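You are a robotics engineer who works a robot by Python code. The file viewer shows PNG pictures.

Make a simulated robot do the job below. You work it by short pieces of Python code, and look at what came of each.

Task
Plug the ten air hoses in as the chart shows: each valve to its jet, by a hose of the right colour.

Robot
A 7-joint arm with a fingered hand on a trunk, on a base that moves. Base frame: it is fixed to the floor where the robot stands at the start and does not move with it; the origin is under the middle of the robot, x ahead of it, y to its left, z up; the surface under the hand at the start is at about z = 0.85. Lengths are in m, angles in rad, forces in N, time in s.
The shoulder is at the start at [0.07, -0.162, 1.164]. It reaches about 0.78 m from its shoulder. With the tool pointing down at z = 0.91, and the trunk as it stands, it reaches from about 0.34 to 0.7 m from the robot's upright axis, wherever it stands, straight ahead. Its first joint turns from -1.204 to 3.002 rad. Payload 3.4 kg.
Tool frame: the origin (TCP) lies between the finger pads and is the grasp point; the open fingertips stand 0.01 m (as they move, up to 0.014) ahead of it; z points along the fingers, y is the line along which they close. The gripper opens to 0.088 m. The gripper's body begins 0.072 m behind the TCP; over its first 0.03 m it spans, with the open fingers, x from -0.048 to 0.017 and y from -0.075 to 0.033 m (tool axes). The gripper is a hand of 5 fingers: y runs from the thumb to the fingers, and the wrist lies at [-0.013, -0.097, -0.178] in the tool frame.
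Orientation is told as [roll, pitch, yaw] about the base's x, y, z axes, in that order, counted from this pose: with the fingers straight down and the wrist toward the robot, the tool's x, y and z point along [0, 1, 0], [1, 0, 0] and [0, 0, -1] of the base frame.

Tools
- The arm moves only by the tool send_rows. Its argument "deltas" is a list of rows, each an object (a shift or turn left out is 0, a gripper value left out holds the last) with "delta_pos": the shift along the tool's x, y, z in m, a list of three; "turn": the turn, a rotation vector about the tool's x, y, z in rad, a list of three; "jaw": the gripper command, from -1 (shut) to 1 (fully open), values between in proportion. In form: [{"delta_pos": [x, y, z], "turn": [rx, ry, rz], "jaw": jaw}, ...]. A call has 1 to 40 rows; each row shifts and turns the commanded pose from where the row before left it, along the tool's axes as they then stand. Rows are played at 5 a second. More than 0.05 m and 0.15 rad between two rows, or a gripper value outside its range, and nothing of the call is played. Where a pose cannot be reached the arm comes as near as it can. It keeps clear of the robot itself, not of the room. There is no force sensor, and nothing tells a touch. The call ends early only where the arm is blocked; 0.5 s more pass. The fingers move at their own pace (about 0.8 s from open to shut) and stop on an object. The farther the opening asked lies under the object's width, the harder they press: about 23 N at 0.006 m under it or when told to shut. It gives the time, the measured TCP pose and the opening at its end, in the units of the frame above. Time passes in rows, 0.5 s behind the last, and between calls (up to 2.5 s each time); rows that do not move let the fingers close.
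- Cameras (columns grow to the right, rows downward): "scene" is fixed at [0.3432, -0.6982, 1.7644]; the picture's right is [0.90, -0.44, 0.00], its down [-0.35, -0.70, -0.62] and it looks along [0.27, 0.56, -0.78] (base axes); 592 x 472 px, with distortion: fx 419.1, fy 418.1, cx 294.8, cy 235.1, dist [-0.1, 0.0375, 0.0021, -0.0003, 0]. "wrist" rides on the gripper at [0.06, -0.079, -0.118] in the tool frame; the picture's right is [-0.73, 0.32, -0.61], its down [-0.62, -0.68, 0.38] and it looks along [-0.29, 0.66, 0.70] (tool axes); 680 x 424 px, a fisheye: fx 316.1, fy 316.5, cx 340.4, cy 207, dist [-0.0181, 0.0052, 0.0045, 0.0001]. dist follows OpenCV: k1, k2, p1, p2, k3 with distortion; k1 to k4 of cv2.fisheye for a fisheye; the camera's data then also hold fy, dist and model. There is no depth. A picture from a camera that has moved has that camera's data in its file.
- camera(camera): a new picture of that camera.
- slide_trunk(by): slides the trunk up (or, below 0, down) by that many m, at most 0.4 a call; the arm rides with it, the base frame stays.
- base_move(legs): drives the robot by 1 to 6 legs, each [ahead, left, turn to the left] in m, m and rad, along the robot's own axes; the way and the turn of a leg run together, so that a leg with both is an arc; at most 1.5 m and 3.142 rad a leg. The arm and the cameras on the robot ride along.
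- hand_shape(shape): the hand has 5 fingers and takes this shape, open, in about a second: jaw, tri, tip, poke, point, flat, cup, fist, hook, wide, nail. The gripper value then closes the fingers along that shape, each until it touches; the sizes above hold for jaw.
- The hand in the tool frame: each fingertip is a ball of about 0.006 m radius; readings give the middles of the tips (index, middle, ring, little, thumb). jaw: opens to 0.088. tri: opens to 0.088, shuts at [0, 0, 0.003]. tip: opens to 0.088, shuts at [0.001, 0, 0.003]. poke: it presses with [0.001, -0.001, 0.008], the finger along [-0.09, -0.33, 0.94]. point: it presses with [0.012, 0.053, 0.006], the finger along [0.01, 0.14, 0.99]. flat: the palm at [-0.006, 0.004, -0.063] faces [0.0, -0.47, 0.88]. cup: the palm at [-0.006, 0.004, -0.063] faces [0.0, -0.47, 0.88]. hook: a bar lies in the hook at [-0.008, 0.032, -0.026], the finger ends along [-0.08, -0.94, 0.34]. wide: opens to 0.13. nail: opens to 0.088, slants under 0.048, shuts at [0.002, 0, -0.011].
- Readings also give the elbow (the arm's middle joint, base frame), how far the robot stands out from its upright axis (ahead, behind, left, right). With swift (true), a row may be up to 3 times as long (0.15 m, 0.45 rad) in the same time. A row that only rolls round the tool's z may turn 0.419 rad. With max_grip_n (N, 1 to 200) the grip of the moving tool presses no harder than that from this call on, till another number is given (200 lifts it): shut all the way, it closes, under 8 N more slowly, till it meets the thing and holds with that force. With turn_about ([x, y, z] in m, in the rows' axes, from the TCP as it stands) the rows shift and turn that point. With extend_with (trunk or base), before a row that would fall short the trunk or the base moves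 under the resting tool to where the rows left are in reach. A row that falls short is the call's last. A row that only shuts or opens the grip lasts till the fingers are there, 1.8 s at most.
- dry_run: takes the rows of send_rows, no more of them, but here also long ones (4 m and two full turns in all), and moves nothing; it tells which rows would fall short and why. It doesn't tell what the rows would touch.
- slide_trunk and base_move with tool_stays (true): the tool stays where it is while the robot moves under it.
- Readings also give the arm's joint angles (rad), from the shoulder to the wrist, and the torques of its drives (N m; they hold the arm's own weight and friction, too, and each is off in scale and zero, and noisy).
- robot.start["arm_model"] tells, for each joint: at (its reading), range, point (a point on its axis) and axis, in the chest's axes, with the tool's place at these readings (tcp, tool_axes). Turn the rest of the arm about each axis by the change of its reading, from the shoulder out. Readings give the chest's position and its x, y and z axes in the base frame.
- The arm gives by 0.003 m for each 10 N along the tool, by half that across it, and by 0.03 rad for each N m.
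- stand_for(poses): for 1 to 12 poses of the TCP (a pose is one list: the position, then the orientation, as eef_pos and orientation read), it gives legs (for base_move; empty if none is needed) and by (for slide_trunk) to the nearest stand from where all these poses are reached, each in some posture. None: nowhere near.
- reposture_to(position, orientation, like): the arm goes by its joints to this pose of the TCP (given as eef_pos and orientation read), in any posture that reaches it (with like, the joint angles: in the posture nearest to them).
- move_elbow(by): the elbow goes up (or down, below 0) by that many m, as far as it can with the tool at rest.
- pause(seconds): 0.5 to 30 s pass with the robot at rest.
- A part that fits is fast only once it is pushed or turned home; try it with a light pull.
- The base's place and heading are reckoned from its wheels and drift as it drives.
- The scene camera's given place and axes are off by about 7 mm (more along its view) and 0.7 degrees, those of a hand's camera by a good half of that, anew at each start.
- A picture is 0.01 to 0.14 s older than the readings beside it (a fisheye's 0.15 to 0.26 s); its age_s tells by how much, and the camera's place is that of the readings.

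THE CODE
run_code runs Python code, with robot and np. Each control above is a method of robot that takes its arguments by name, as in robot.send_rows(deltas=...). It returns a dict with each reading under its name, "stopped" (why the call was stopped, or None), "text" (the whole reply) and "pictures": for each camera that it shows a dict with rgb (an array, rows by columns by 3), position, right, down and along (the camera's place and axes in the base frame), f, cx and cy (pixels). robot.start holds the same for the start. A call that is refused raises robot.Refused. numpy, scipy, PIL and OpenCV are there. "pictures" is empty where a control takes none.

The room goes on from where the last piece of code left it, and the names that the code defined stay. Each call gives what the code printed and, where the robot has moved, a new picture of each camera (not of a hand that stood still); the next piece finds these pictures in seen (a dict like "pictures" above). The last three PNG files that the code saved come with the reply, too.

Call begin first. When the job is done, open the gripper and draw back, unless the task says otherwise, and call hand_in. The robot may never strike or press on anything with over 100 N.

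Request:
begin()

```text
The code runs in /workdir/runs/start0.
time_s: 0.0
eef_pos: [0.3845, 0.0943, 1.1581]
orientation: [-0.001, 0.0, 0.001]
grip_width: 0.088
shape: jaw
fingertips: [[0.0055, 0.0496, 0.0025], [-0.0089, 0.051, 0.0037], [-0.0228, 0.0507, 0.0006], [-0.0362, 0.0479, -0.0155], [0.0004, -0.05, 0.0008]]
joint angles: [2.377, 0.14, -1.703, 1.953, -1.463, 1.41, -1.347]
joint torques: [10.11, 2.35, 2.56, -3.63, -0.41, -0.01, 0.01]
elbow: [0.2885, -0.1738, 1.386]
trunk travel left (down, up): [-0.65, 0.29]
robot x, y, heading: [-0.0003, -0.0018, 0.001]
stands out: [0.448, 0.261, 0.261, 0.261]
chest position: [0.0014, -0.0013, 1.1641]
chest axes: [[1.0, 0.0, -0.0005], [0.0, 1.0, 0.0007], [0.0005, -0.0007, 1.0]]
at 0 s; pictures: scene, wrist
```

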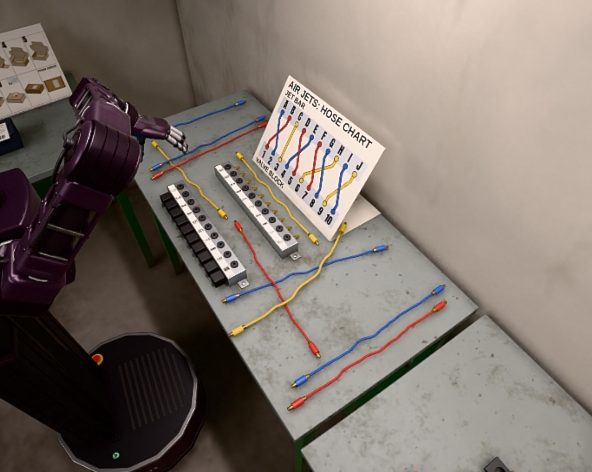

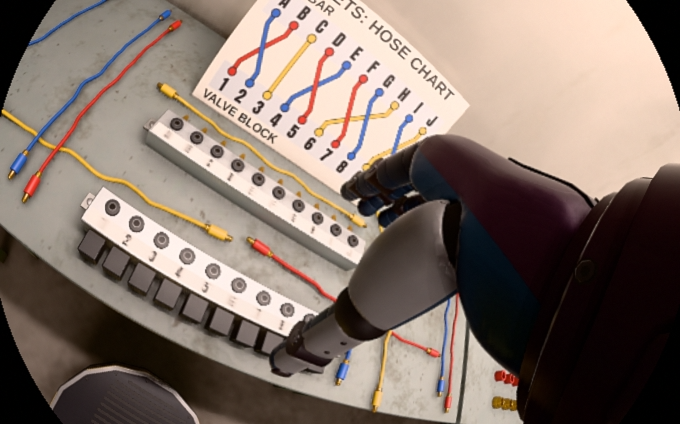

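```python
from PIL import Image
import cv2, json
s=robot.start
print(s.keys())
for k,v in s.items():
    if k not in('pictures','text'): print(k,v)
for c,p in s['pictures'].items():
    print(c,{k:v for k,v in p.items() if k!='rgb'})
def up(p,box,sc,name):
    im=Image.fromarray(p['rgb'] if isinstance(p,dict) else p).crop(box)
    im=im.resize((int(im.width*sc),int(im.height*sc)),Image.BICUBIC); im.save(name)
up(s['pictures']['scene'],(130,60,470,430),3.5,'a.png')
up(s['pictures']['wrist'],(0,0,680,424),2.4,'b.png')
up(s['pictures']['scene'],(240,65,400,255),6,'c.png')
```

```text
dict_keys(['stopped', 'text', 'time_s', 'eef_pos', 'orientation', 'grip_width', 'shape', 'fingertips', 'joint angles', 'joint torques', 'elbow', 'trunk travel left (down, up)', 'robot x, y, heading', 'stands out', 'chest position', 'chest axes', 'pictures', 'arm_model'])
stopped None
time_s 0.0
eef_pos [0.3845, 0.0943, 1.1581]
orientation [-0.001, 0.0, 0.001]
grip_width 0.088
shape jaw
fingertips [[0.0055, 0.0496, 0.0025], [-0.0089, 0.051, 0.0037], [-0.0228, 0.0507, 0.0006], [-0.0362, 0.0479, -0.0155], [0.0004, -0.05, 0.0008]]
joint angles [2.377, 0.14, -1.703, 1.953, -1.463, 1.41, -1.347]
joint torques [10.11, 2.35, 2.56, -3.63, -0.41, -0.01, 0.01]
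elbow [0.2885, -0.1738, 1.386]
trunk travel left (down, up) [-0.65, 0.29]
robot x, y, heading [-0.0003, -0.0018, 0.001]
stands out [0.448, 0.261, 0.261, 0.261]
chest position [0.0014, -0.0013, 1.1641]
chest axes [[1.0, 0.0, -0.0005], [0.0, 1.0, 0.0007], [0.0005, -0.0007, 1.0]]
arm_model {'at': [2.37714, 0.13875, -1.70379, 1.95233, -1.46276, 1.40988, -1.34722], 'range': [[-1.15192, 2.96706], [-0.40143, 2.56563], [-2.56563, 2.56563], [0.03491, 2.51327], [-2.86234, 2.86234], [-1.41372, 1.41372], [-3.00197, 3.00197]], 'point': [[0.0694, -0.0943, 0.0001], [0.0694, -0.1609, 0.0001], [0.1329, -0.1737, 0.0664], [0.2865, -0.1755, 0.2213], [0.3001, -0.0883, 0.2186], [0.2862, 0.0826, 0.1724], [0.3193, 0.0825, 0.1285]], 'axis': [[0.0, -1.0, 0.0007], [0.7221, -0.0005, -0.6918], [0.6851, -0.1378, 0.7153], [-0.703, 0.1317, 0.6988], [-0.0783, 0.9624, -0.2602], [-0.7785, -0.222, -0.5871], [0.6022, -0.0004, -0.7984]], 'slides': [False, False, False, False, False, False, False], 'tcp': [0.3831, 0.0951, -0.0054], 'tool_axes': [[0.0, 1.0, -0.0005], [1.0, 0.0, 0.0005], [0.0005, -0.0005, -1.0]]}
scene {'position': array([ 0.3432, -0.6982,  1.7644]), 'right': array([ 0.8973, -0.4413,  0.    ]), 'down': array([-0.3464, -0.7044, -0.6196]), 'along': array([ 0.2734,  0.556 , -0.7849]), 'f': 419.1, 'cx': 294.8, 'cy': 235.1, 'fy': 418.1, 'dist': array([-0.1   ,  0.0375,  0.0021, -0.0003,  0.    ]), 'model': 'radial', 'age_s': 0.024}
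wrist {'position': array([0.3051, 0.1536, 1.2761]), 'right': array([ 0.3221, -0.7269,  0.6066]), 'down': array([-0.6815, -0.6227, -0.3845]), 'along': array([ 0.6571, -0.2896, -0.6959]), 'f': 316.1, 'cx': 340.4, 'cy': 207.0, 'fy': 316.5, 'dist': array([-0.0181,  0.0052,  0.0045,  0.0001]), 'model': 'fisheye', 'age_s': 0.246}
at 0 s; pictures: a.png, b.png, c.png
```

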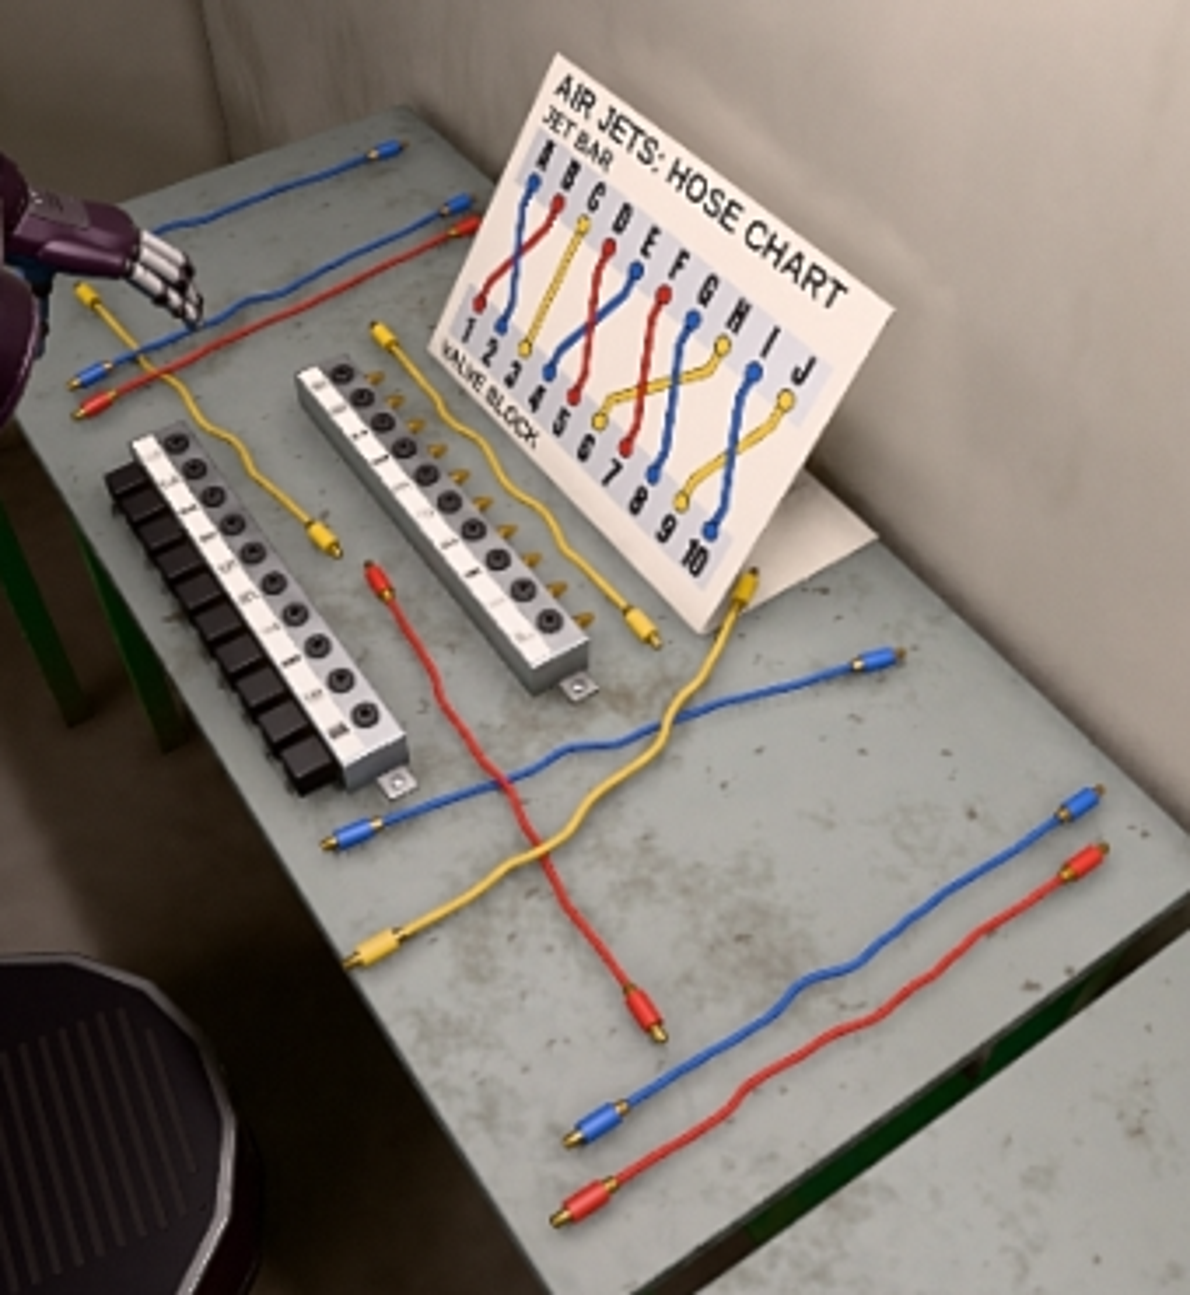

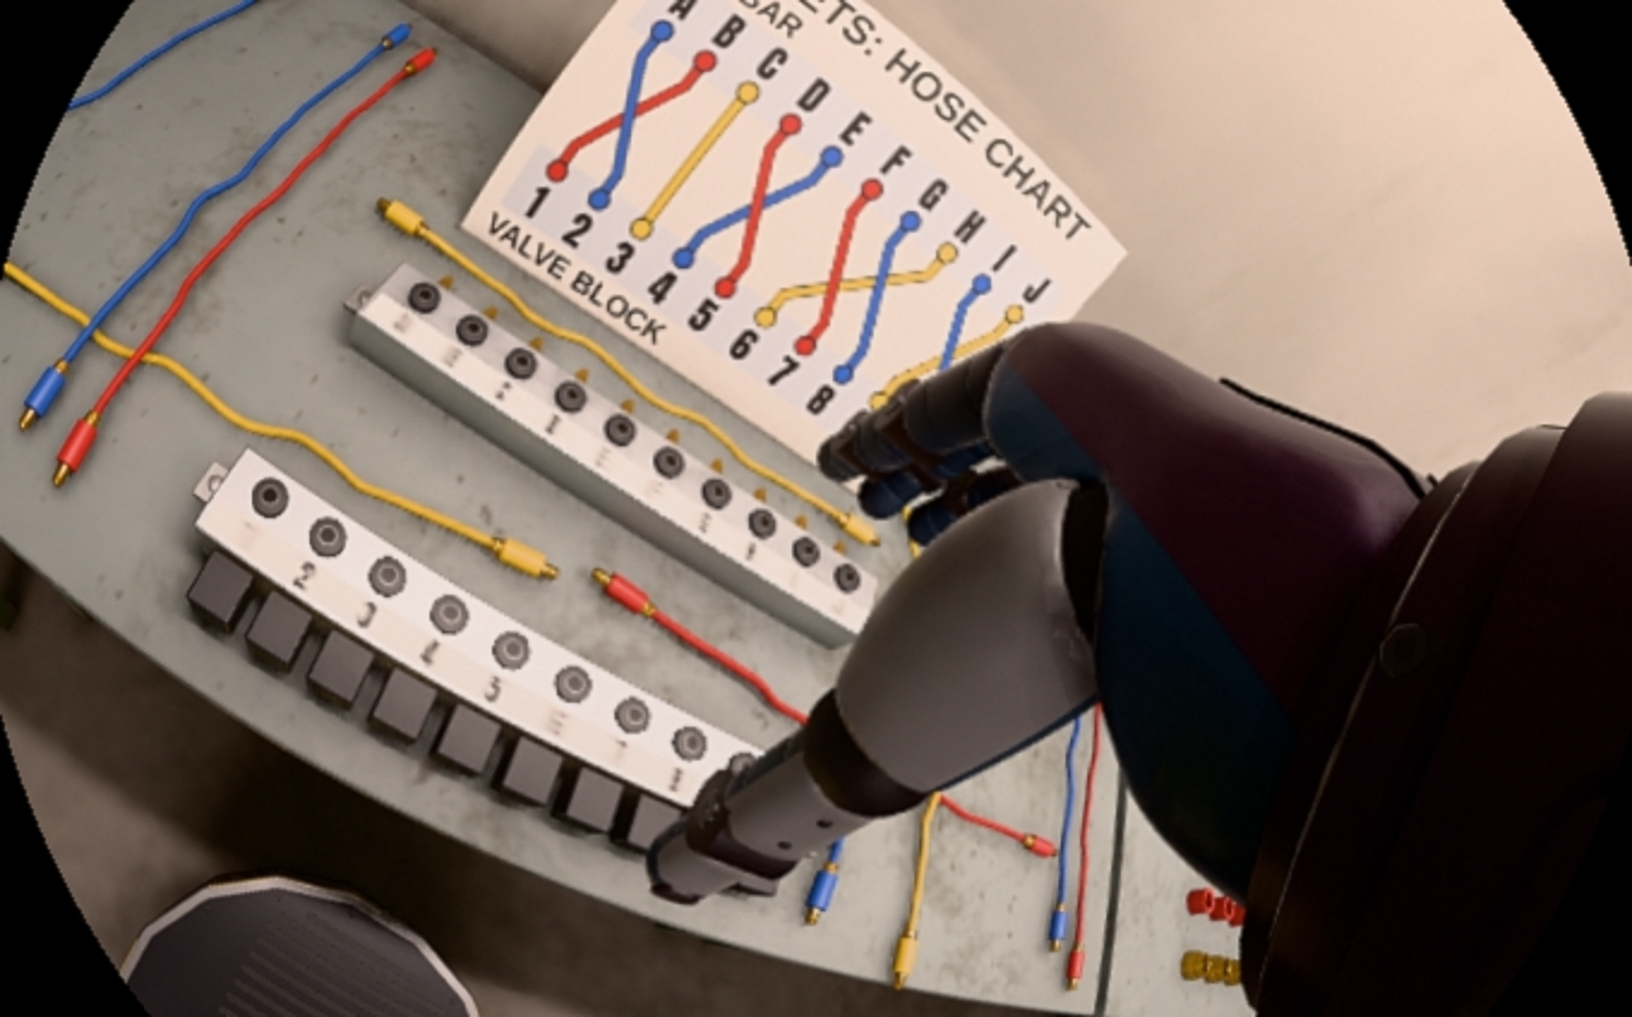

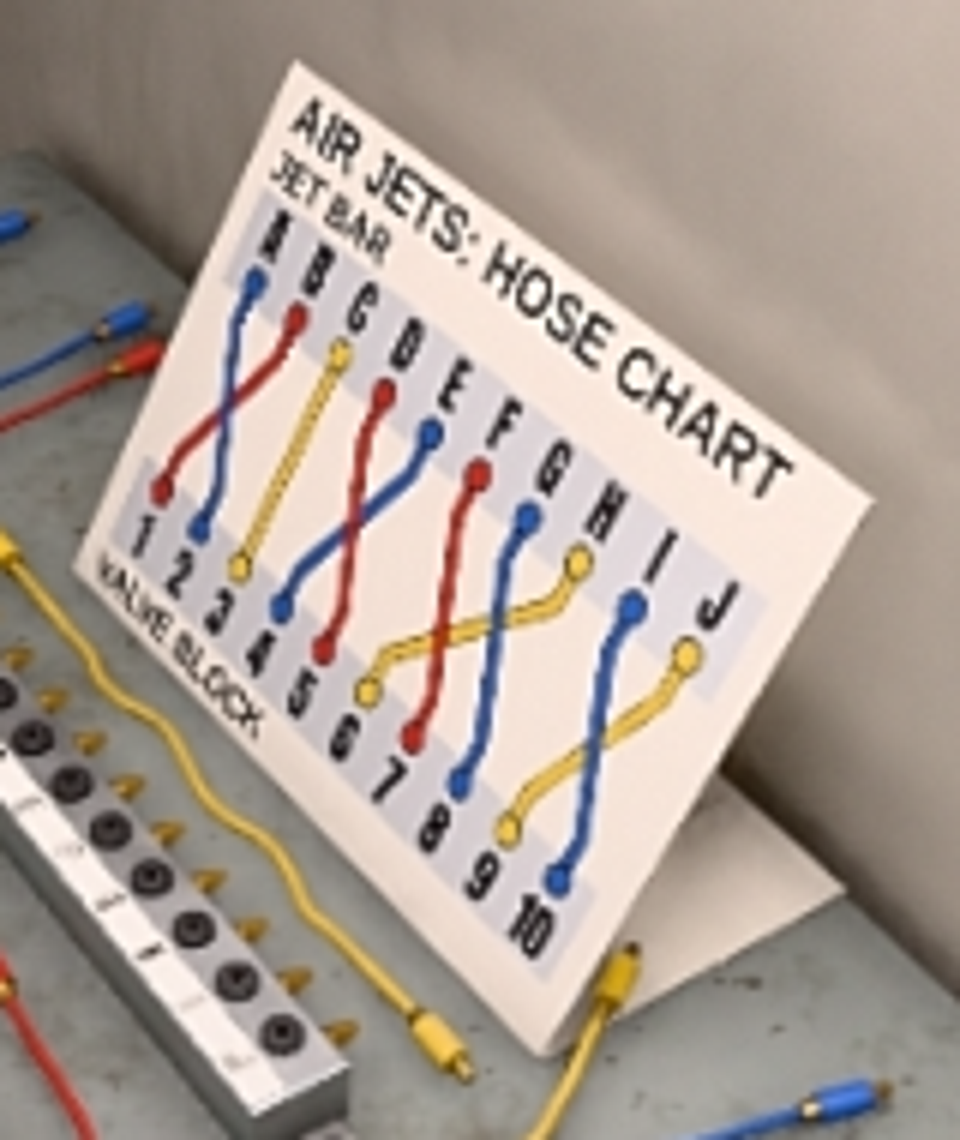

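```python
import time
from scipy.spatial.transform import Rotation as Rot
from scipy.optimize import least_squares
np.set_printoptions(precision=4,suppress=True,linewidth=150)
R0=np.array([[0,1,0],[1,0,0],[0,0,-1.]]).T
def o2R(o): return Rot.from_euler('xyz',o).as_matrix()@R0
def R2o(R): return Rot.from_matrix(R@R0.T).as_euler('xyz')
def camR(p): return np.array([p['right'],p['down'],p['along']]).T
def K(p): return np.array([[p['f'],0,p['cx']],[0,p['fy'],p['cy']],[0,0,1.]])
def rayc(p,uv):
    uv=np.array(uv,float).reshape(-1,1,2)
    if p['model']=='fisheye':
        x=(uv[:,0,0]-p['cx'])/p['f']; y=(uv[:,0,1]-p['cy'])/p['fy']; rd=np.hypot(x,y)+1e-12; th=rd.copy(); k=p['dist']
        for i in range(15): th=rd/(1+k[0]*th**2+k[1]*th**4+k[2]*th**6+k[3]*th**8)
        d=np.c_[x/rd*np.sin(th),y/rd*np.sin(th),np.cos(th)]
    else:
        n=cv2.undistortPoints(uv,K(p),np.array(p['dist']))[:,0]; d=np.c_[n,np.ones(len(n))]
    return d/np.linalg.norm(d,axis=1)[:,None]
def ray(p,uv): return rayc(p,uv)@camR(p).T
def projc(p,c):
    c=np.atleast_2d(c)
    if p['model']=='fisheye':
        r=np.hypot(c[:,0],c[:,1])+1e-12; th=np.arctan2(r,c[:,2]); k=p['dist']
        td=th*(1+k[0]*th**2+k[1]*th**4+k[2]*th**6+k[3]*th**8)
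        return np.c_[p['cx']+p['f']*td*c[:,0]/r,p['cy']+p['fy']*td*c[:,1]/r]
    return cv2.projectPoints(c.reshape(-1,1,3).astype(float),np.zeros(3),np.zeros(3),K(p),np.array(p['dist']))[0][:,0]
def proj(p,X): return projc(p,(np.atleast_2d(X)-p['position'])@camR(p))
def onz(p,uv,z):
    d=ray(p,uv); return p['position']+d*((z-p['position'][2])/d[:,2])[:,None]
def tri(obs):
    A=np.zeros((3,3));b=np.zeros(3)
    for p,uv in obs:
        d=ray(p,uv)[0];M=np.eye(3)-np.outer(d,d);A+=M;b+=M@p['position']
    X=np.linalg.solve(A,b)
    return X,[float(np.linalg.norm(proj(p,X)[0]-uv)) for p,uv in obs]
S0=s['pictures']['scene'];W0=s['pictures']['wrist']
sa=lambda u,v:((u+.5)/3.5-.5+130,(v+.5)/3.5-.5+60)
wb=lambda u,v:((u+.5)/2.4-.5,(v+.5)/2.4-.5)
for n,a,b in [('v1',(177,441),(269,496)),('v8',(318,645),(689,742)),('A',(342,372),(424,296)),('J',(549,620),(847,577)),('redtip',(76,414),(58,482)),('ytip',(338,553),(556,574)),('chartTR',(896,309),(1127,253)),('chartBL',(428,350),(462,226))]:
    print(n,tri([(S0,sa(*a)),(W0,wb(*b))]))
def ortho(p,x0,x1,y0,y1,z,res):
    xs=np.arange(x1,x0,-res);ys=np.arange(y1,y0,-res)
    Y,X=np.meshgrid(ys,xs);P=np.c_[X.ravel(),Y.ravel(),np.full(X.size,z)]
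    uv=proj(p,P).reshape(*X.shape,2).astype(np.float32)
    return cv2.remap(p['rgb'],uv[...,0],uv[...,1],cv2.INTER_CUBIC)
def grid(im,x0,x1,y0,y1,res,step=0.05):
    im=im.copy()
    for x in np.arange(np.ceil(x0/step)*step,x1,step):
        r=int(round((x1-x)/res));cv2.line(im,(0,r),(12,r),(255,255,255),1);cv2.putText(im,'%.2f'%x,(14,r+4),0,0.4,(255,255,255),1)
        for y in np.arange(np.ceil(y0/step)*step,y1,step):
            c=int(round((y1-y)/res));cv2.drawMarker(im,(c,r),(255,255,255),0,5,1)
    for y in np.arange(np.ceil(y0/step)*step,y1,step):
        c=int(round((y1-y)/res));cv2.putText(im,'%.2f'%y,(c-16,12),0,0.4,(255,255,255),1)
    return im
Image.fromarray(grid(ortho(S0,0.2,0.95,-0.7,0.8,0.855,0.001),0.2,0.95,-0.7,0.8,0.001)).save('a.png')
```

```text
v1 (array([0.43  , 0.2755, 0.8567]), [0.3424426388137042, 0.8204529476042185])
v8 (array([ 0.4632, -0.0062,  0.8738]), [0.42052250848487677, 0.8032155043201769])
A (array([0.5944, 0.2941, 0.8626]), [2.0385862725522426, 4.134671378451084])
J (array([ 0.6343, -0.0615,  0.8768]), [1.7577935720301106, 2.708843006052481])
redtip (array([0.3549, 0.4064, 0.8072]), [0.7212340401749484, 1.512570196730517])
ytip (array([0.5184, 0.11  , 0.8345]), [1.0493963735194107, 2.037973780524243])
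chartTR (array([ 0.898 , -0.0765,  1.1066]), [3.6336967498503507, 4.206418539811806])
chartBL (array([0.6915, 0.3311, 0.8259]), [2.865729333264426, 5.126952392427878])
at 0 s; pictures: a.png
```

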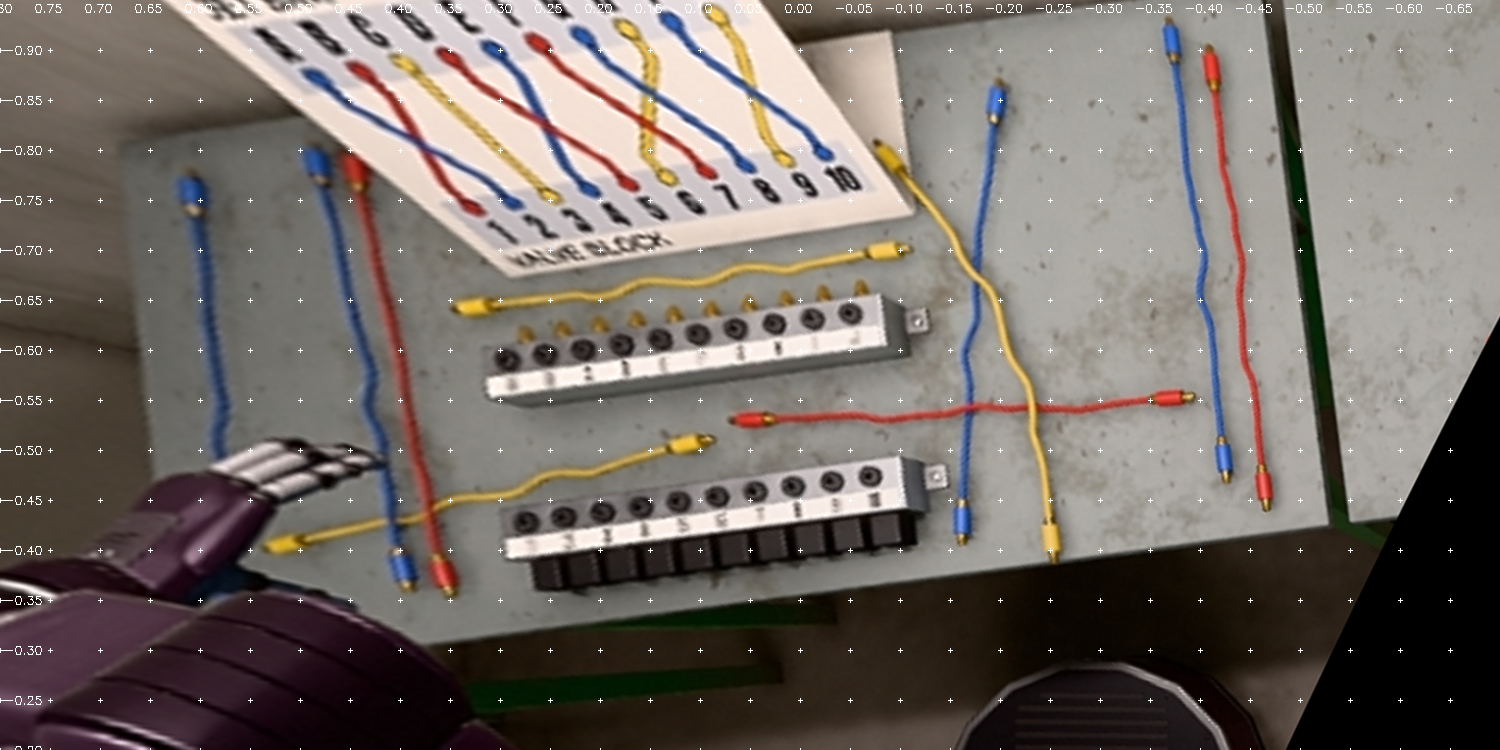

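```python
class St: pass
st=St(); st.r=s; st.p=np.array(s['eef_pos']); st.R=o2R(s['orientation']); st.jaw=1
def meas(r=None):
    r=r or st.r
    return np.array(r['eef_pos']),o2R(r['orientation'])
def mkrows(p0,Ra,wps,step=0.04,rot=0.12):
    rows=[]
    for p1,Rb in wps:
        p1=np.array(p1,float)
        rv=Rot.from_matrix(Ra.T@Rb).as_rotvec()
        n=int(max(1,np.ceil(np.linalg.norm(p1-p0)/step),np.ceil(np.linalg.norm(rv)/rot)))
        Rk=Ra
        for i in range(n):
            rows.append({'delta_pos':(Rk.T@((p1-p0)/n)).tolist(),'turn':(rv/n).tolist()})
            Rk=Rk@Rot.from_rotvec(rv/n).as_matrix()
        p0,Ra=p1,Rb
    return rows
def rep(r=None):
    r=r or st.r
    p,R=meas(r)
    print('t',r['time_s'],'p',p,'o',r['orientation'],'w',r['grip_width'],'err',(p-st.p)*1000,Rot.from_matrix(R@st.R.T).as_rotvec(),'stop',r['stopped'])
def go0(p,R,**k):
    rows=mkrows(st.p,st.R,[(p,R)])
    st.r=robot.send_rows(deltas=rows,**k); st.p=np.array(p,float); st.R=R
    rep(); return st.r
r=go0([0.40,0.15,1.12],o2R([0,0,0]))
print(r['text']); print(r['pictures'].keys())
r=robot.camera(camera='wrist'); print(r['text']); print(r.keys())
for i in range(4):
    r=robot.send_rows(deltas=[{}]); st.r=r; rep()
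```

```text
t 1.4 p [0.4009 0.1491 1.1183] o [0.001, 0.002, 0.001] w 0.088 err [ 0.9 -0.9 -1.7] [0.001 0.002 0.001] stop None
time_s: 1.4
eef_pos: [0.4009, 0.1491, 1.1183]
orientation: [0.001, 0.002, 0.001]
grip_width: 0.088
shape: jaw
fingertips: [[0.0055, 0.0496, 0.0025], [-0.0089, 0.051, 0.0037], [-0.0228, 0.0507, 0.0006], [-0.0362, 0.0479, -0.0155], [0.0004, -0.05, 0.0008]]
joint angles: [2.325, -0.058, -1.784, 1.796, -1.513, 1.333, -1.306]
joint torques: [10.87, 4.23, 2.58, -3.42, -0.37, -0.03, 0.04]
elbow: [0.3018, -0.1139, 1.3702]
joints allow a turn about the tool's z of: [0.349, -1.396]
trunk travel left (down, up): [-0.65, 0.29]
robot x, y, heading: [-0.0003, -0.0018, 0.001]
stands out: [0.464, 0.261, 0.261, 0.261]
chest position: [0.0008, -0.0014, 1.162]
chest axes: [[1.0, 0.0, -0.0007], [0.0, 1.0, 0.0003], [0.0007, -0.0003, 1.0]]
dict_keys([])
taken
dict_keys(['stopped', 'text', 'taken', 'pictures'])
t 1.9 p [0.3998 0.1497 1.1194] o [0.001, 0.002, 0.001] w 0.088 err [-0.2 -0.3 -0.6] [0.001 0.002 0.001] stop None
t 2.2 p [0.3999 0.1496 1.1193] o [0.001, 0.002, 0.001] w 0.088 err [-0.1 -0.4 -0.7] [0.001 0.002 0.001] stop None
t 2.5 p [0.3999 0.1496 1.1193] o [0.001, 0.002, 0.001] w 0.088 err [-0.1 -0.4 -0.7] [0.001 0.002 0.001] stop None
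t 2.8 p [0.3999 0.1496 1.1194] o [0.001, 0.002, 0.001] w 0.088 err [-0.1 -0.4 -0.6] [0.001 0.002 0.001] stop None
at 3 s; pictures: scene, wrist
```

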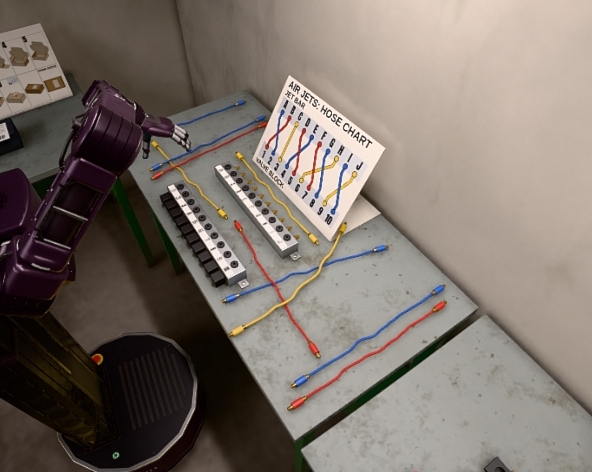

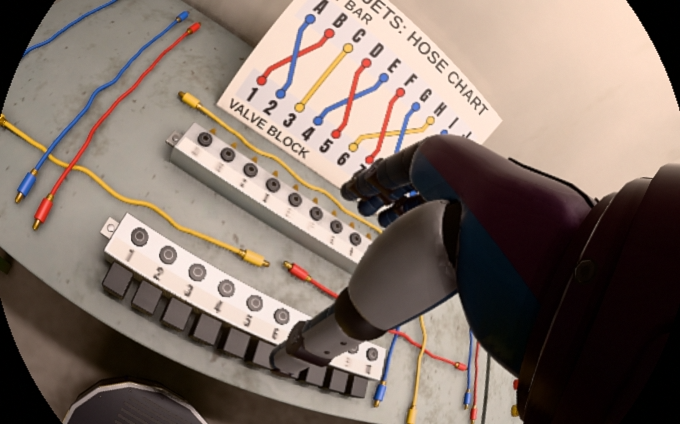

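```python
def Rz(a): return Rot.from_euler('z',a).as_matrix()
def Ry(a): return Rot.from_euler('y',a).as_matrix()
def Rx(a): return Rot.from_euler('x',a).as_matrix()
def snap(cam='wrist',settle=0.5):
    if settle: st.r=robot.pause(seconds=settle)
    p=dict(robot.camera(camera=cam)['pictures'][cam]); p['tp'],p['tR']=meas(); p['r']=st.r
    return p
def dry(p,R,show=True):
    d=robot.dry_run(deltas=[{'delta_pos':(st.R.T@(np.array(p)-st.p)).tolist(),'turn':Rot.from_matrix(st.R.T@R).as_rotvec().tolist()}])
    if show: print(d['text'])
    return d
V=[]
V.append(snap())
poses=[([0.42,0.15,1.0],[0,0,0]),([0.42,-0.02,1.0],[0,0,0]),([0.42,-0.15,1.03],[0.3,0,0]),([0.55,-0.12,1.03],[0.3,0.2,0]),([0.55,0.05,1.03],[0.3,0.2,0])]
for p,o in poses:
    dry(p,o2R(o))
print(V[0]['position'],V[0]['tR'].T@(V[0]['position']-V[0]['tp']),V[0]['tR'].T@camR(V[0]))
```

```text
every row is in reach
fingertips at the last pose, as now bent (base frame): [[0.468, 0.155, 0.998], [0.469, 0.141, 0.997], [0.469, 0.127, 1.0], [0.467, 0.114, 1.016], [0.369, 0.15, 0.999]]
every row is in reach
fingertips at the last pose, as now bent (base frame): [[0.468, -0.015, 0.998], [0.469, -0.029, 0.997], [0.469, -0.043, 1.0], [0.467, -0.056, 1.016], [0.369, -0.02, 0.999]]
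every row is in reach
fingertips at the last pose, as now bent (base frame): [[0.468, -0.144, 1.029], [0.469, -0.158, 1.024], [0.469, -0.172, 1.023], [0.467, -0.189, 1.034], [0.369, -0.149, 1.029]]
every row is in reach
fingertips at the last pose, as now bent (base frame): [[0.597, -0.115, 1.02], [0.597, -0.128, 1.015], [0.597, -0.142, 1.013], [0.597, -0.159, 1.025], [0.5, -0.12, 1.039]]
every row is in reach
fingertips at the last pose, as now bent (base frame): [[0.597, 0.055, 1.02], [0.597, 0.042, 1.015], [0.597, 0.028, 1.013], [0.597, 0.011, 1.025], [0.5, 0.05, 1.039]]
[0.3197 0.2105 1.2369] [ 0.0611 -0.0804 -0.1173] [[-0.7262 -0.6234 -0.2898]
 [ 0.3229 -0.6813  0.657 ]
 [-0.6069  0.3835  0.6961]]
at 3 s; pictures: scene, wrist
```

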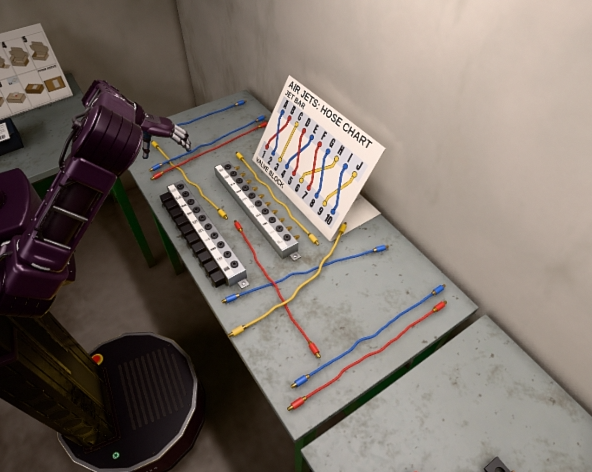

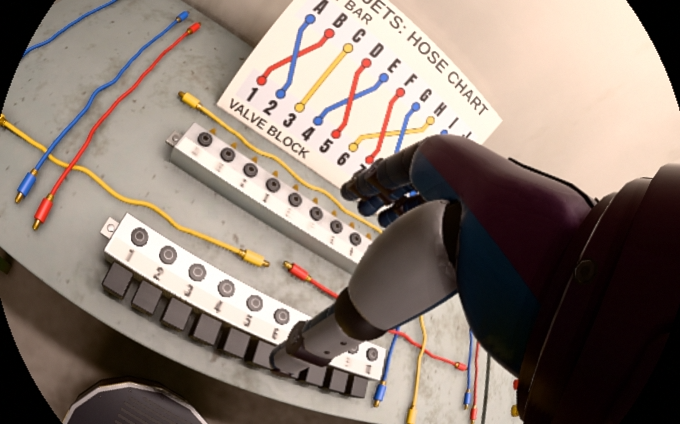

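```python
def go(p,R,step=0.04,rot=0.12,quiet=False,via=(),**k):
    rows=mkrows(st.p,st.R,list(via)+[(p,R)],step,rot)
    for i in range(0,len(rows),40):
        st.r=robot.send_rows(deltas=rows[i:i+40],**k)
        if st.r['stopped']: break
    st.p=np.array(p,float); st.R=R
    if st.r['stopped']:
        print('STOPPED',st.r['text']); raise RuntimeError('stopped')
    if not quiet: rep()
    return st.r
for p,o in poses:
    go(p,o2R(o)); V.append(snap()); print(st.r['joint angles'])
def mont(ims,cols,name,sc=1):
    ims=[i['rgb'] if isinstance(i,dict) else i for i in ims]
    h=max(i.shape[0] for i in ims);w=max(i.shape[1] for i in ims);rows=(len(ims)+cols-1)//cols
    M=np.zeros((rows*h,cols*w,3),np.uint8)
    for k,i in enumerate(ims): M[k//cols*h:k//cols*h+i.shape[0],k%cols*w:k%cols*w+i.shape[1]]=i
    if sc!=1: M=cv2.resize(M,None,fx=sc,fy=sc,interpolation=cv2.INTER_CUBIC)
    Image.fromarray(M).save(name)
mont(V[1:5],2,'a.png',1.3)
up(V[5],(0,0,500,424),3,'b.png')
```

```text
t 4.6 p [0.4213 0.1503 0.9993] o [0.001, 0.002, 0.001] w 0.088 err [ 1.3  0.3 -0.7] [0.001 0.002 0.001] stop None
[1.969, -0.094, -1.864, 1.841, -1.885, 1.386, -1.14]
t 6.6 p [ 0.4191 -0.0174  1.0025] o [0.006, 0.001, -0.001] w 0.088 err [-0.9  2.6  2.5] [ 0.006  0.001 -0.001] stop None
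[2.173, 0.377, -2.147, 2.314, -2.026, 1.178, -1.1]
t 8.4 p [ 0.4198 -0.1492  1.0293] o [0.301, -0.005, 0.005] w 0.088 err [-0.2  0.8 -0.7] [ 0.001 -0.005  0.005] stop None
[2.227, 1.169, -2.189, 2.421, -2.014, 0.942, -1.635]
t 10.3 p [ 0.5525 -0.1215  1.0301] o [0.301, 0.205, 0.001] w 0.088 err [ 2.5 -1.5  0.1] [0.001  0.005  0.0008] stop None
[2.025, 0.749, -2.07, 1.691, -1.471, 0.878, -2.094]
t 12.4 p [0.5508 0.0519 1.0303] o [0.301, 0.203, 0.0] w 0.088 err [0.8 1.9 0.3] [ 0.001   0.003  -0.0002] stop None
[1.993, 0.297, -2.026, 1.564, -1.529, 0.874, -1.719]
at 13 s; pictures: scene, wrist, a.png, b.png
```

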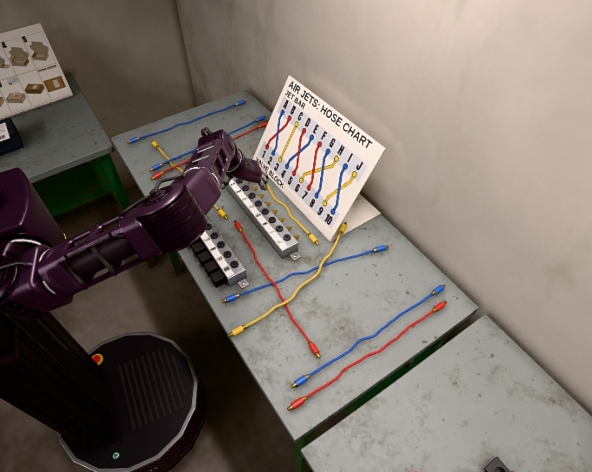

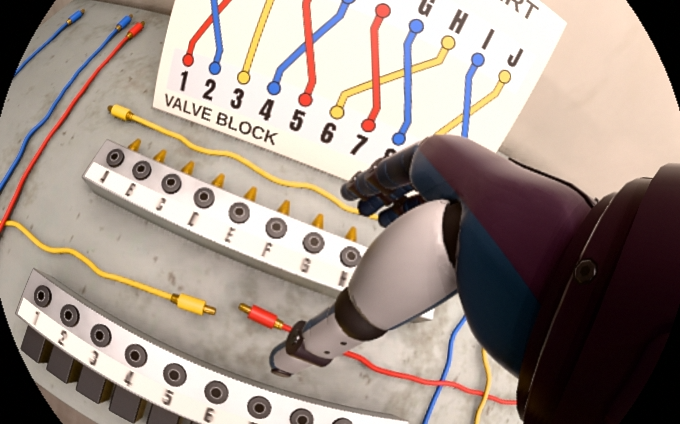

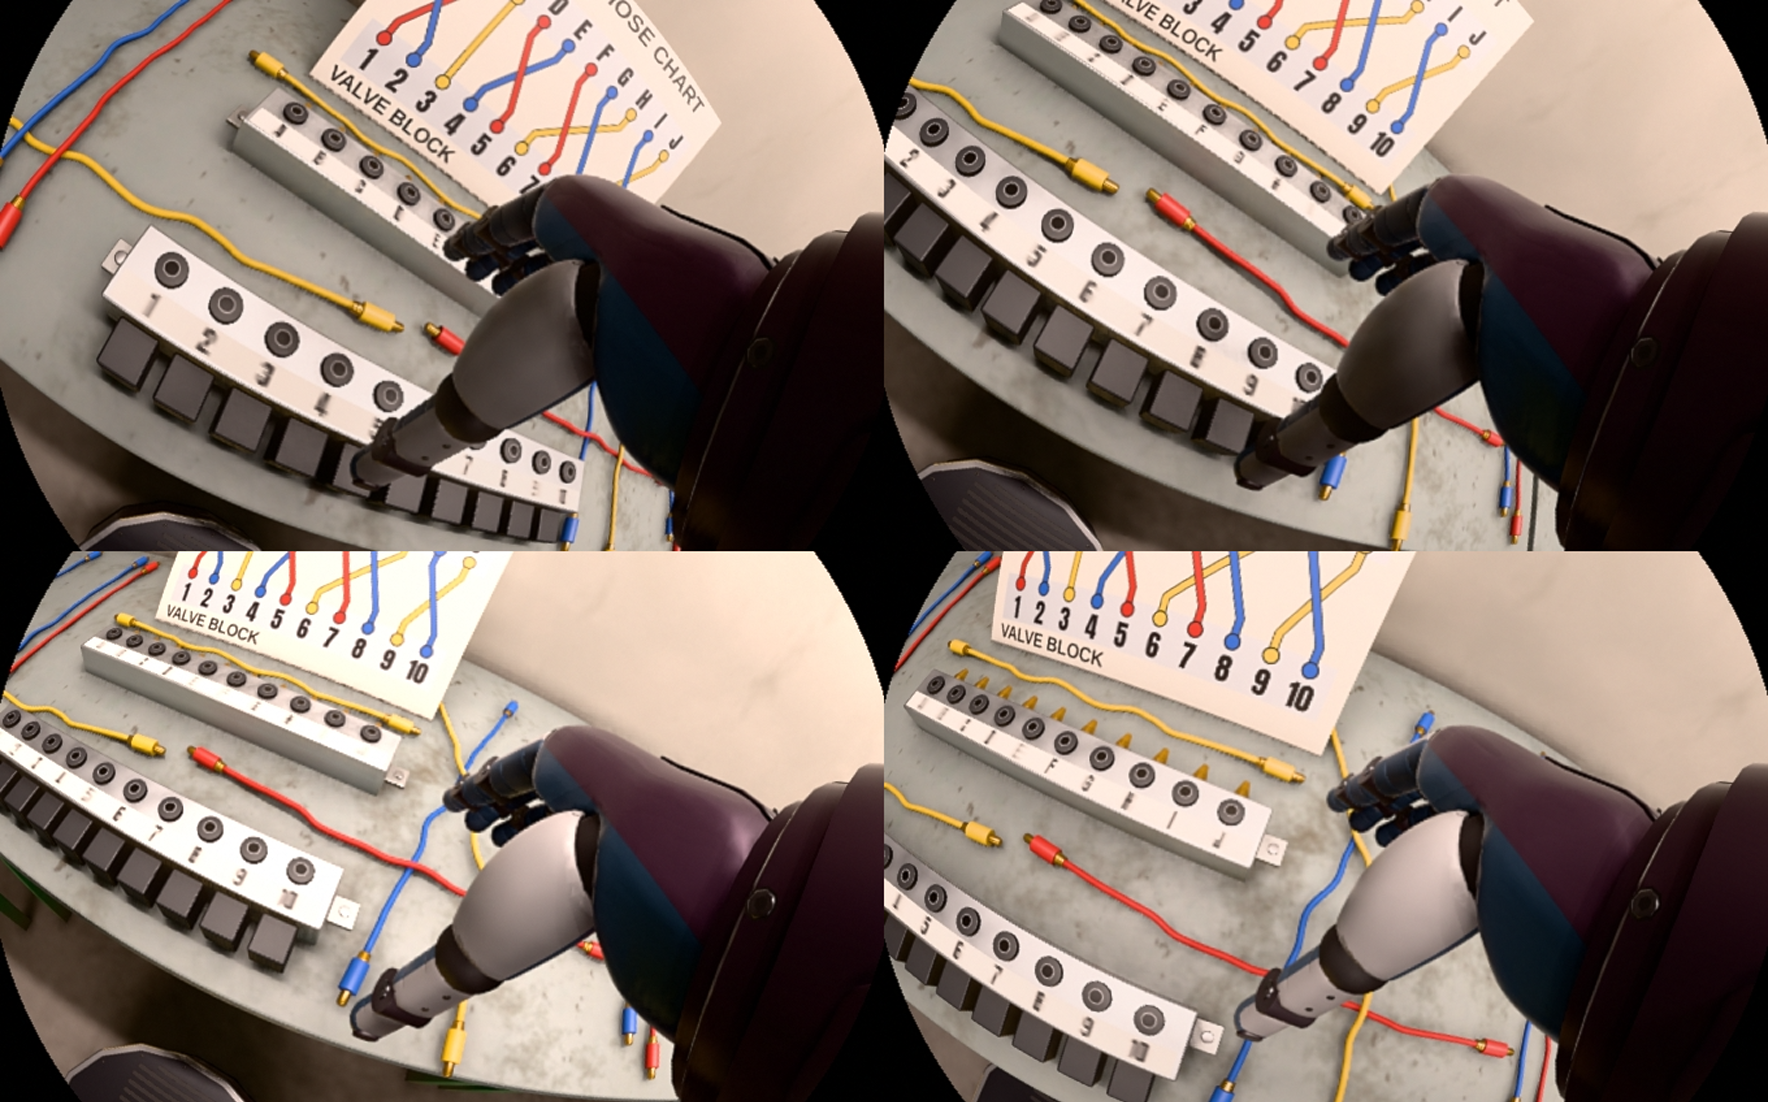

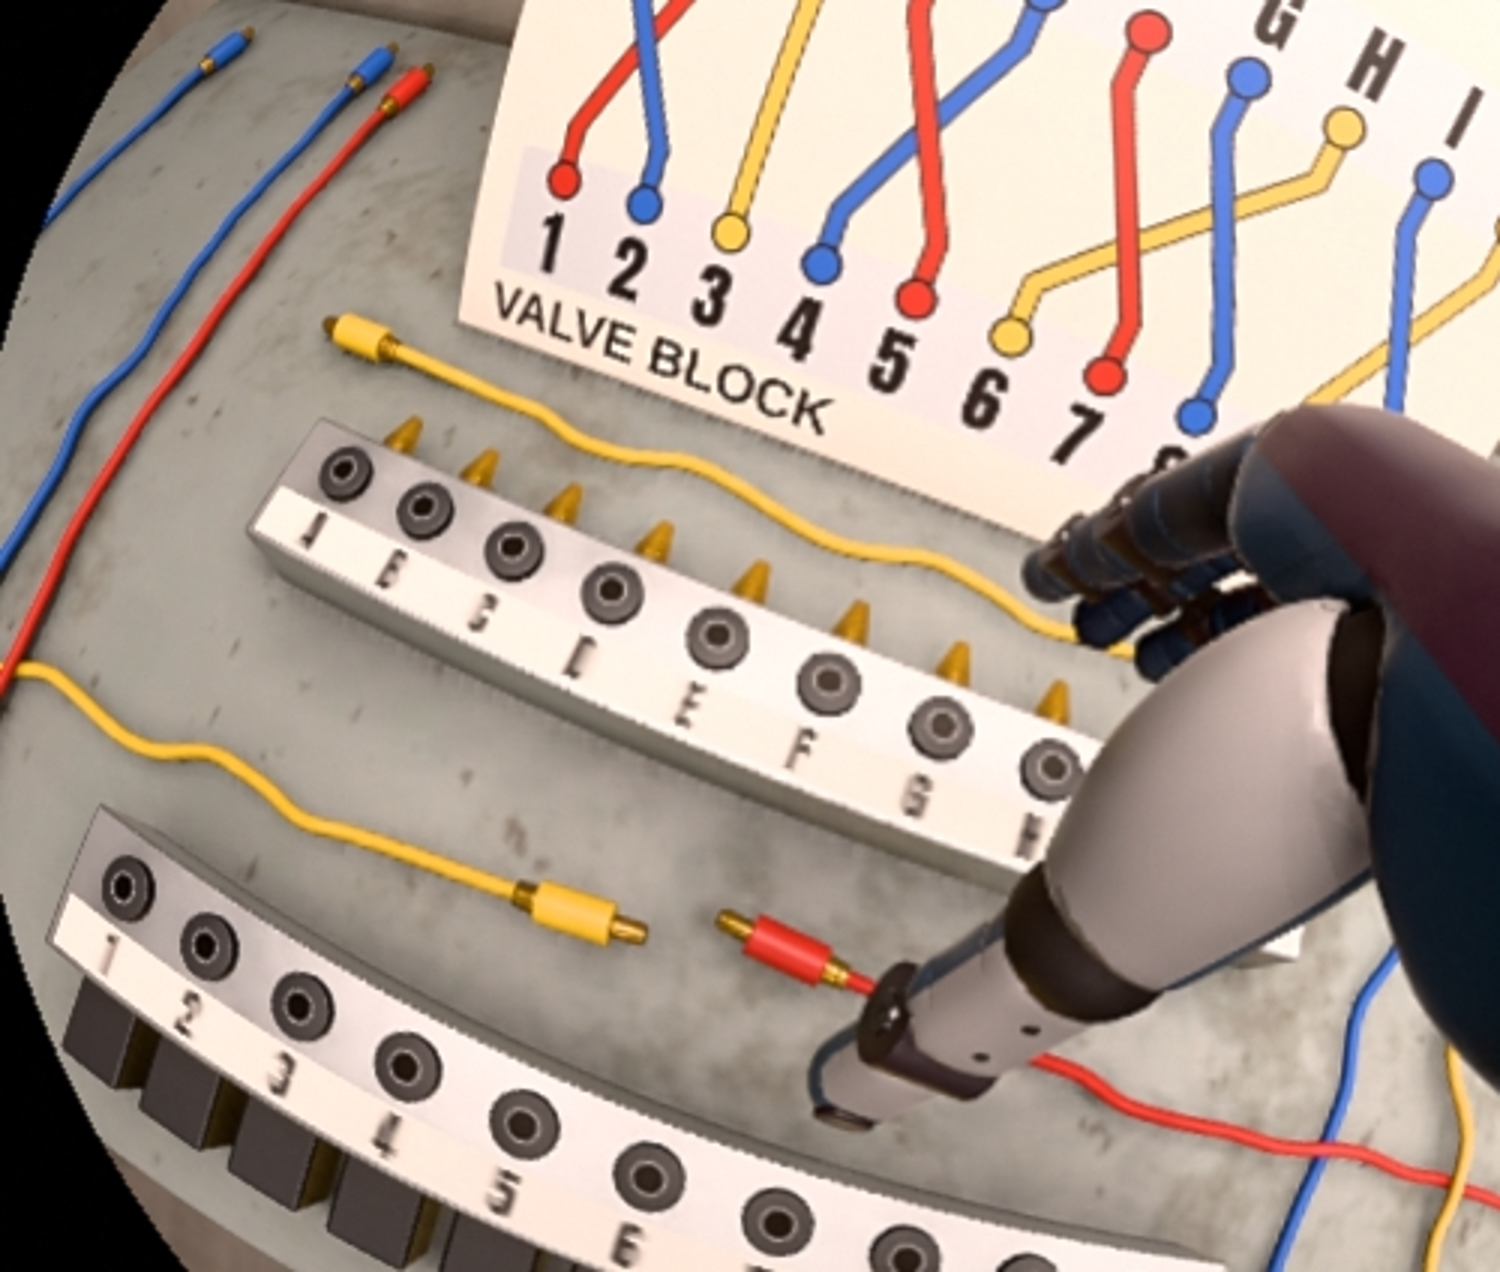

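```python
m=lambda u,v,c,r:((u+.5)/1.3-.5-680*c,(v+.5)/1.3-.5-424*r)
b3=lambda u,v:((u+.5)/3-.5,(v+.5)/3-.5)
P1=tri([(V[5],b3(123,886)),(V[1],m(171,268,0,0))]);PA=tri([(V[5],b3(343,470)),(V[1],m(295,111,0,0))])
P10=tri([(V[4],m(1149,1020,1,1)),(V[3],m(300,869,0,1)),(V[2],m(1309,376,1,0))]);PJ=tri([(V[4],m(1231,810,1,1)),(V[3],m(371,732,0,1))])
print(P1,PA,P10,PJ,sep='\n')
SOCK=np.array([P1[0]+(P10[0]-P1[0])*i/9 for i in range(10)]+[PA[0]+(PJ[0]-PA[0])*i/9 for i in range(10)])
def patch(p,X,half=0.016,res=0.00025,ex=np.array([0,-1.,0]),ey=np.array([-1.,0,0])):
    n=int(half/res);g=np.arange(-n,n+1)*res
    A,B=np.meshgrid(g,g);P=X+A.reshape(-1,1)*ex+B.reshape(-1,1)*ey
    uv=proj(p,P).reshape(*A.shape,2).astype(np.float32)
    return cv2.remap(p['rgb'],uv[...,0],uv[...,1],cv2.INTER_CUBIC)
mont([patch(v,SOCK[i],res=0.0004) for v in V for i in range(20)],20,'a.png',1.1)
```

```text
(array([0.4182, 0.264 , 0.8939]), [0.9877068927945006, 1.3161781365341616])
(array([0.5784, 0.2872, 0.8924]), [0.6835867673681157, 0.7331323828779303])
(array([ 0.4659, -0.0756,  0.8942]), [1.7854766945928267, 1.4279882203967154, 1.3732326091500202])
(array([ 0.6234, -0.0546,  0.8975]), [0.34135551842977685, 0.2846609963496443])
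at 13 s; pictures: a.png
```

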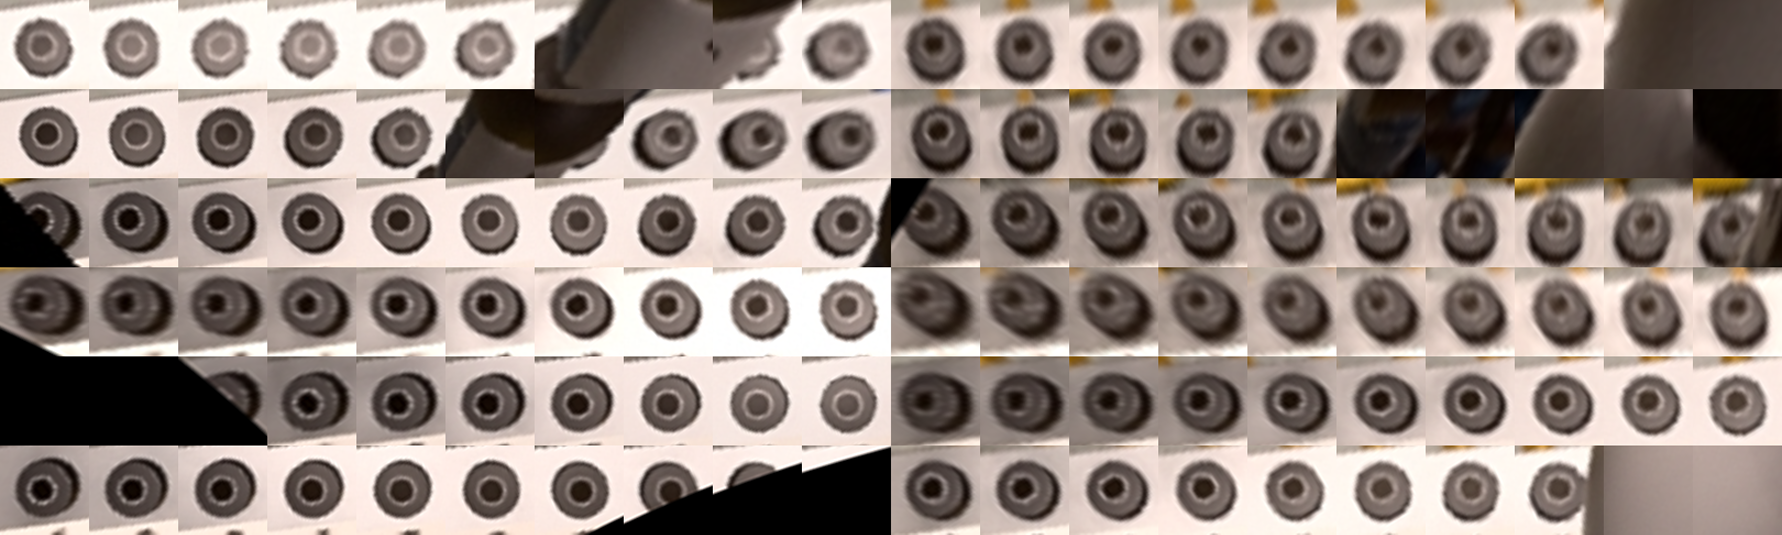

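```python
poses=[([0.50,0.10,1.02],[0.7,0,0.13]),([0.46,-0.05,1.0],[0.7,0,0.13]),([0.50,0.0,1.02],[0.3,0.3,0.7]),([0.52,0.1,1.02],[0,0.3,0.9]),([0.50,0.0,1.02],[-0.3,0.2,0.0]),([0.52,0.0,1.02],[0.2,0.2,-0.5])]
for p,o in poses:
    d=dry(p,o2R(o),False); print(d['text'].split('\n')[0])
    if d['text'].startswith('every'):
        go(p,o2R(o)); V.append(snap()); print(st.r['joint angles'],st.r['elbow'])
mont(V[6:],3,'a.png',0.9)
```

```text
every row is in reach
t 14.1 p [0.5006 0.1011 1.02  ] o [0.699, 0.003, 0.129] w 0.088 err [0.6 1.1 0. ] [-0.0014  0.0028 -0.001 ] stop None
[1.81, 0.466, -1.927, 1.934, -2.288, 0.616, -1.077] [0.3511, -0.2779, 1.225]
every row is in reach
t 15.9 p [ 0.4571 -0.0502  0.9993] o [0.704, -0.001, 0.129] w 0.088 err [-2.9 -0.2 -0.7] [ 0.0041 -0.0005 -0.001 ] stop None
[1.93, 0.96, -2.162, 2.21, -2.295, 0.431, -1.297] [0.2607, -0.4008, 1.2185]
every row is in reach
t 18.7 p [ 0.4987 -0.0006  1.0187] o [0.305, 0.298, 0.702] w 0.088 err [-1.3 -0.6 -1.3] [0.0049 0.0016 0.0005] stop None
[1.939, 0.461, -1.986, 1.557, -1.068, 0.93, -2.786] [0.3416, -0.2736, 1.2585]
every row is in reach
t 20.7 p [0.5205 0.1001 1.02  ] o [0.005, 0.297, 0.901] w 0.088 err [0.5 0.1 0. ] [ 0.0053  0.0019 -0.0005] stop None
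[1.92, 0.079, -1.934, 1.293, -1.213, 1.023, -2.906] [0.3681, -0.1584, 1.263]
every row is in reach
t 23.3 p [0.4991 0.002  1.0191] o [-0.297, 0.198, 0.003] w 0.088 err [-0.9  2.  -0.9] [ 0.0029 -0.002   0.0024] stop None
[2.152, 0.124, -2.164, 1.695, -1.529, 1.218, -1.799] [0.3353, -0.1791, 1.3192]
every row is in reach
t 25.7 p [0.5185 0.0001 1.0191] o [0.205, 0.204, -0.494] w 0.088 err [-1.5  0.1 -0.9] [0.0062 0.0012 0.005 ] stop None
[2.136, 0.29, -2.169, 1.791, -1.621, 1.058, -1.084] [0.3328, -0.2267, 1.314]
at 26 s; pictures: scene, wrist, a.png
```

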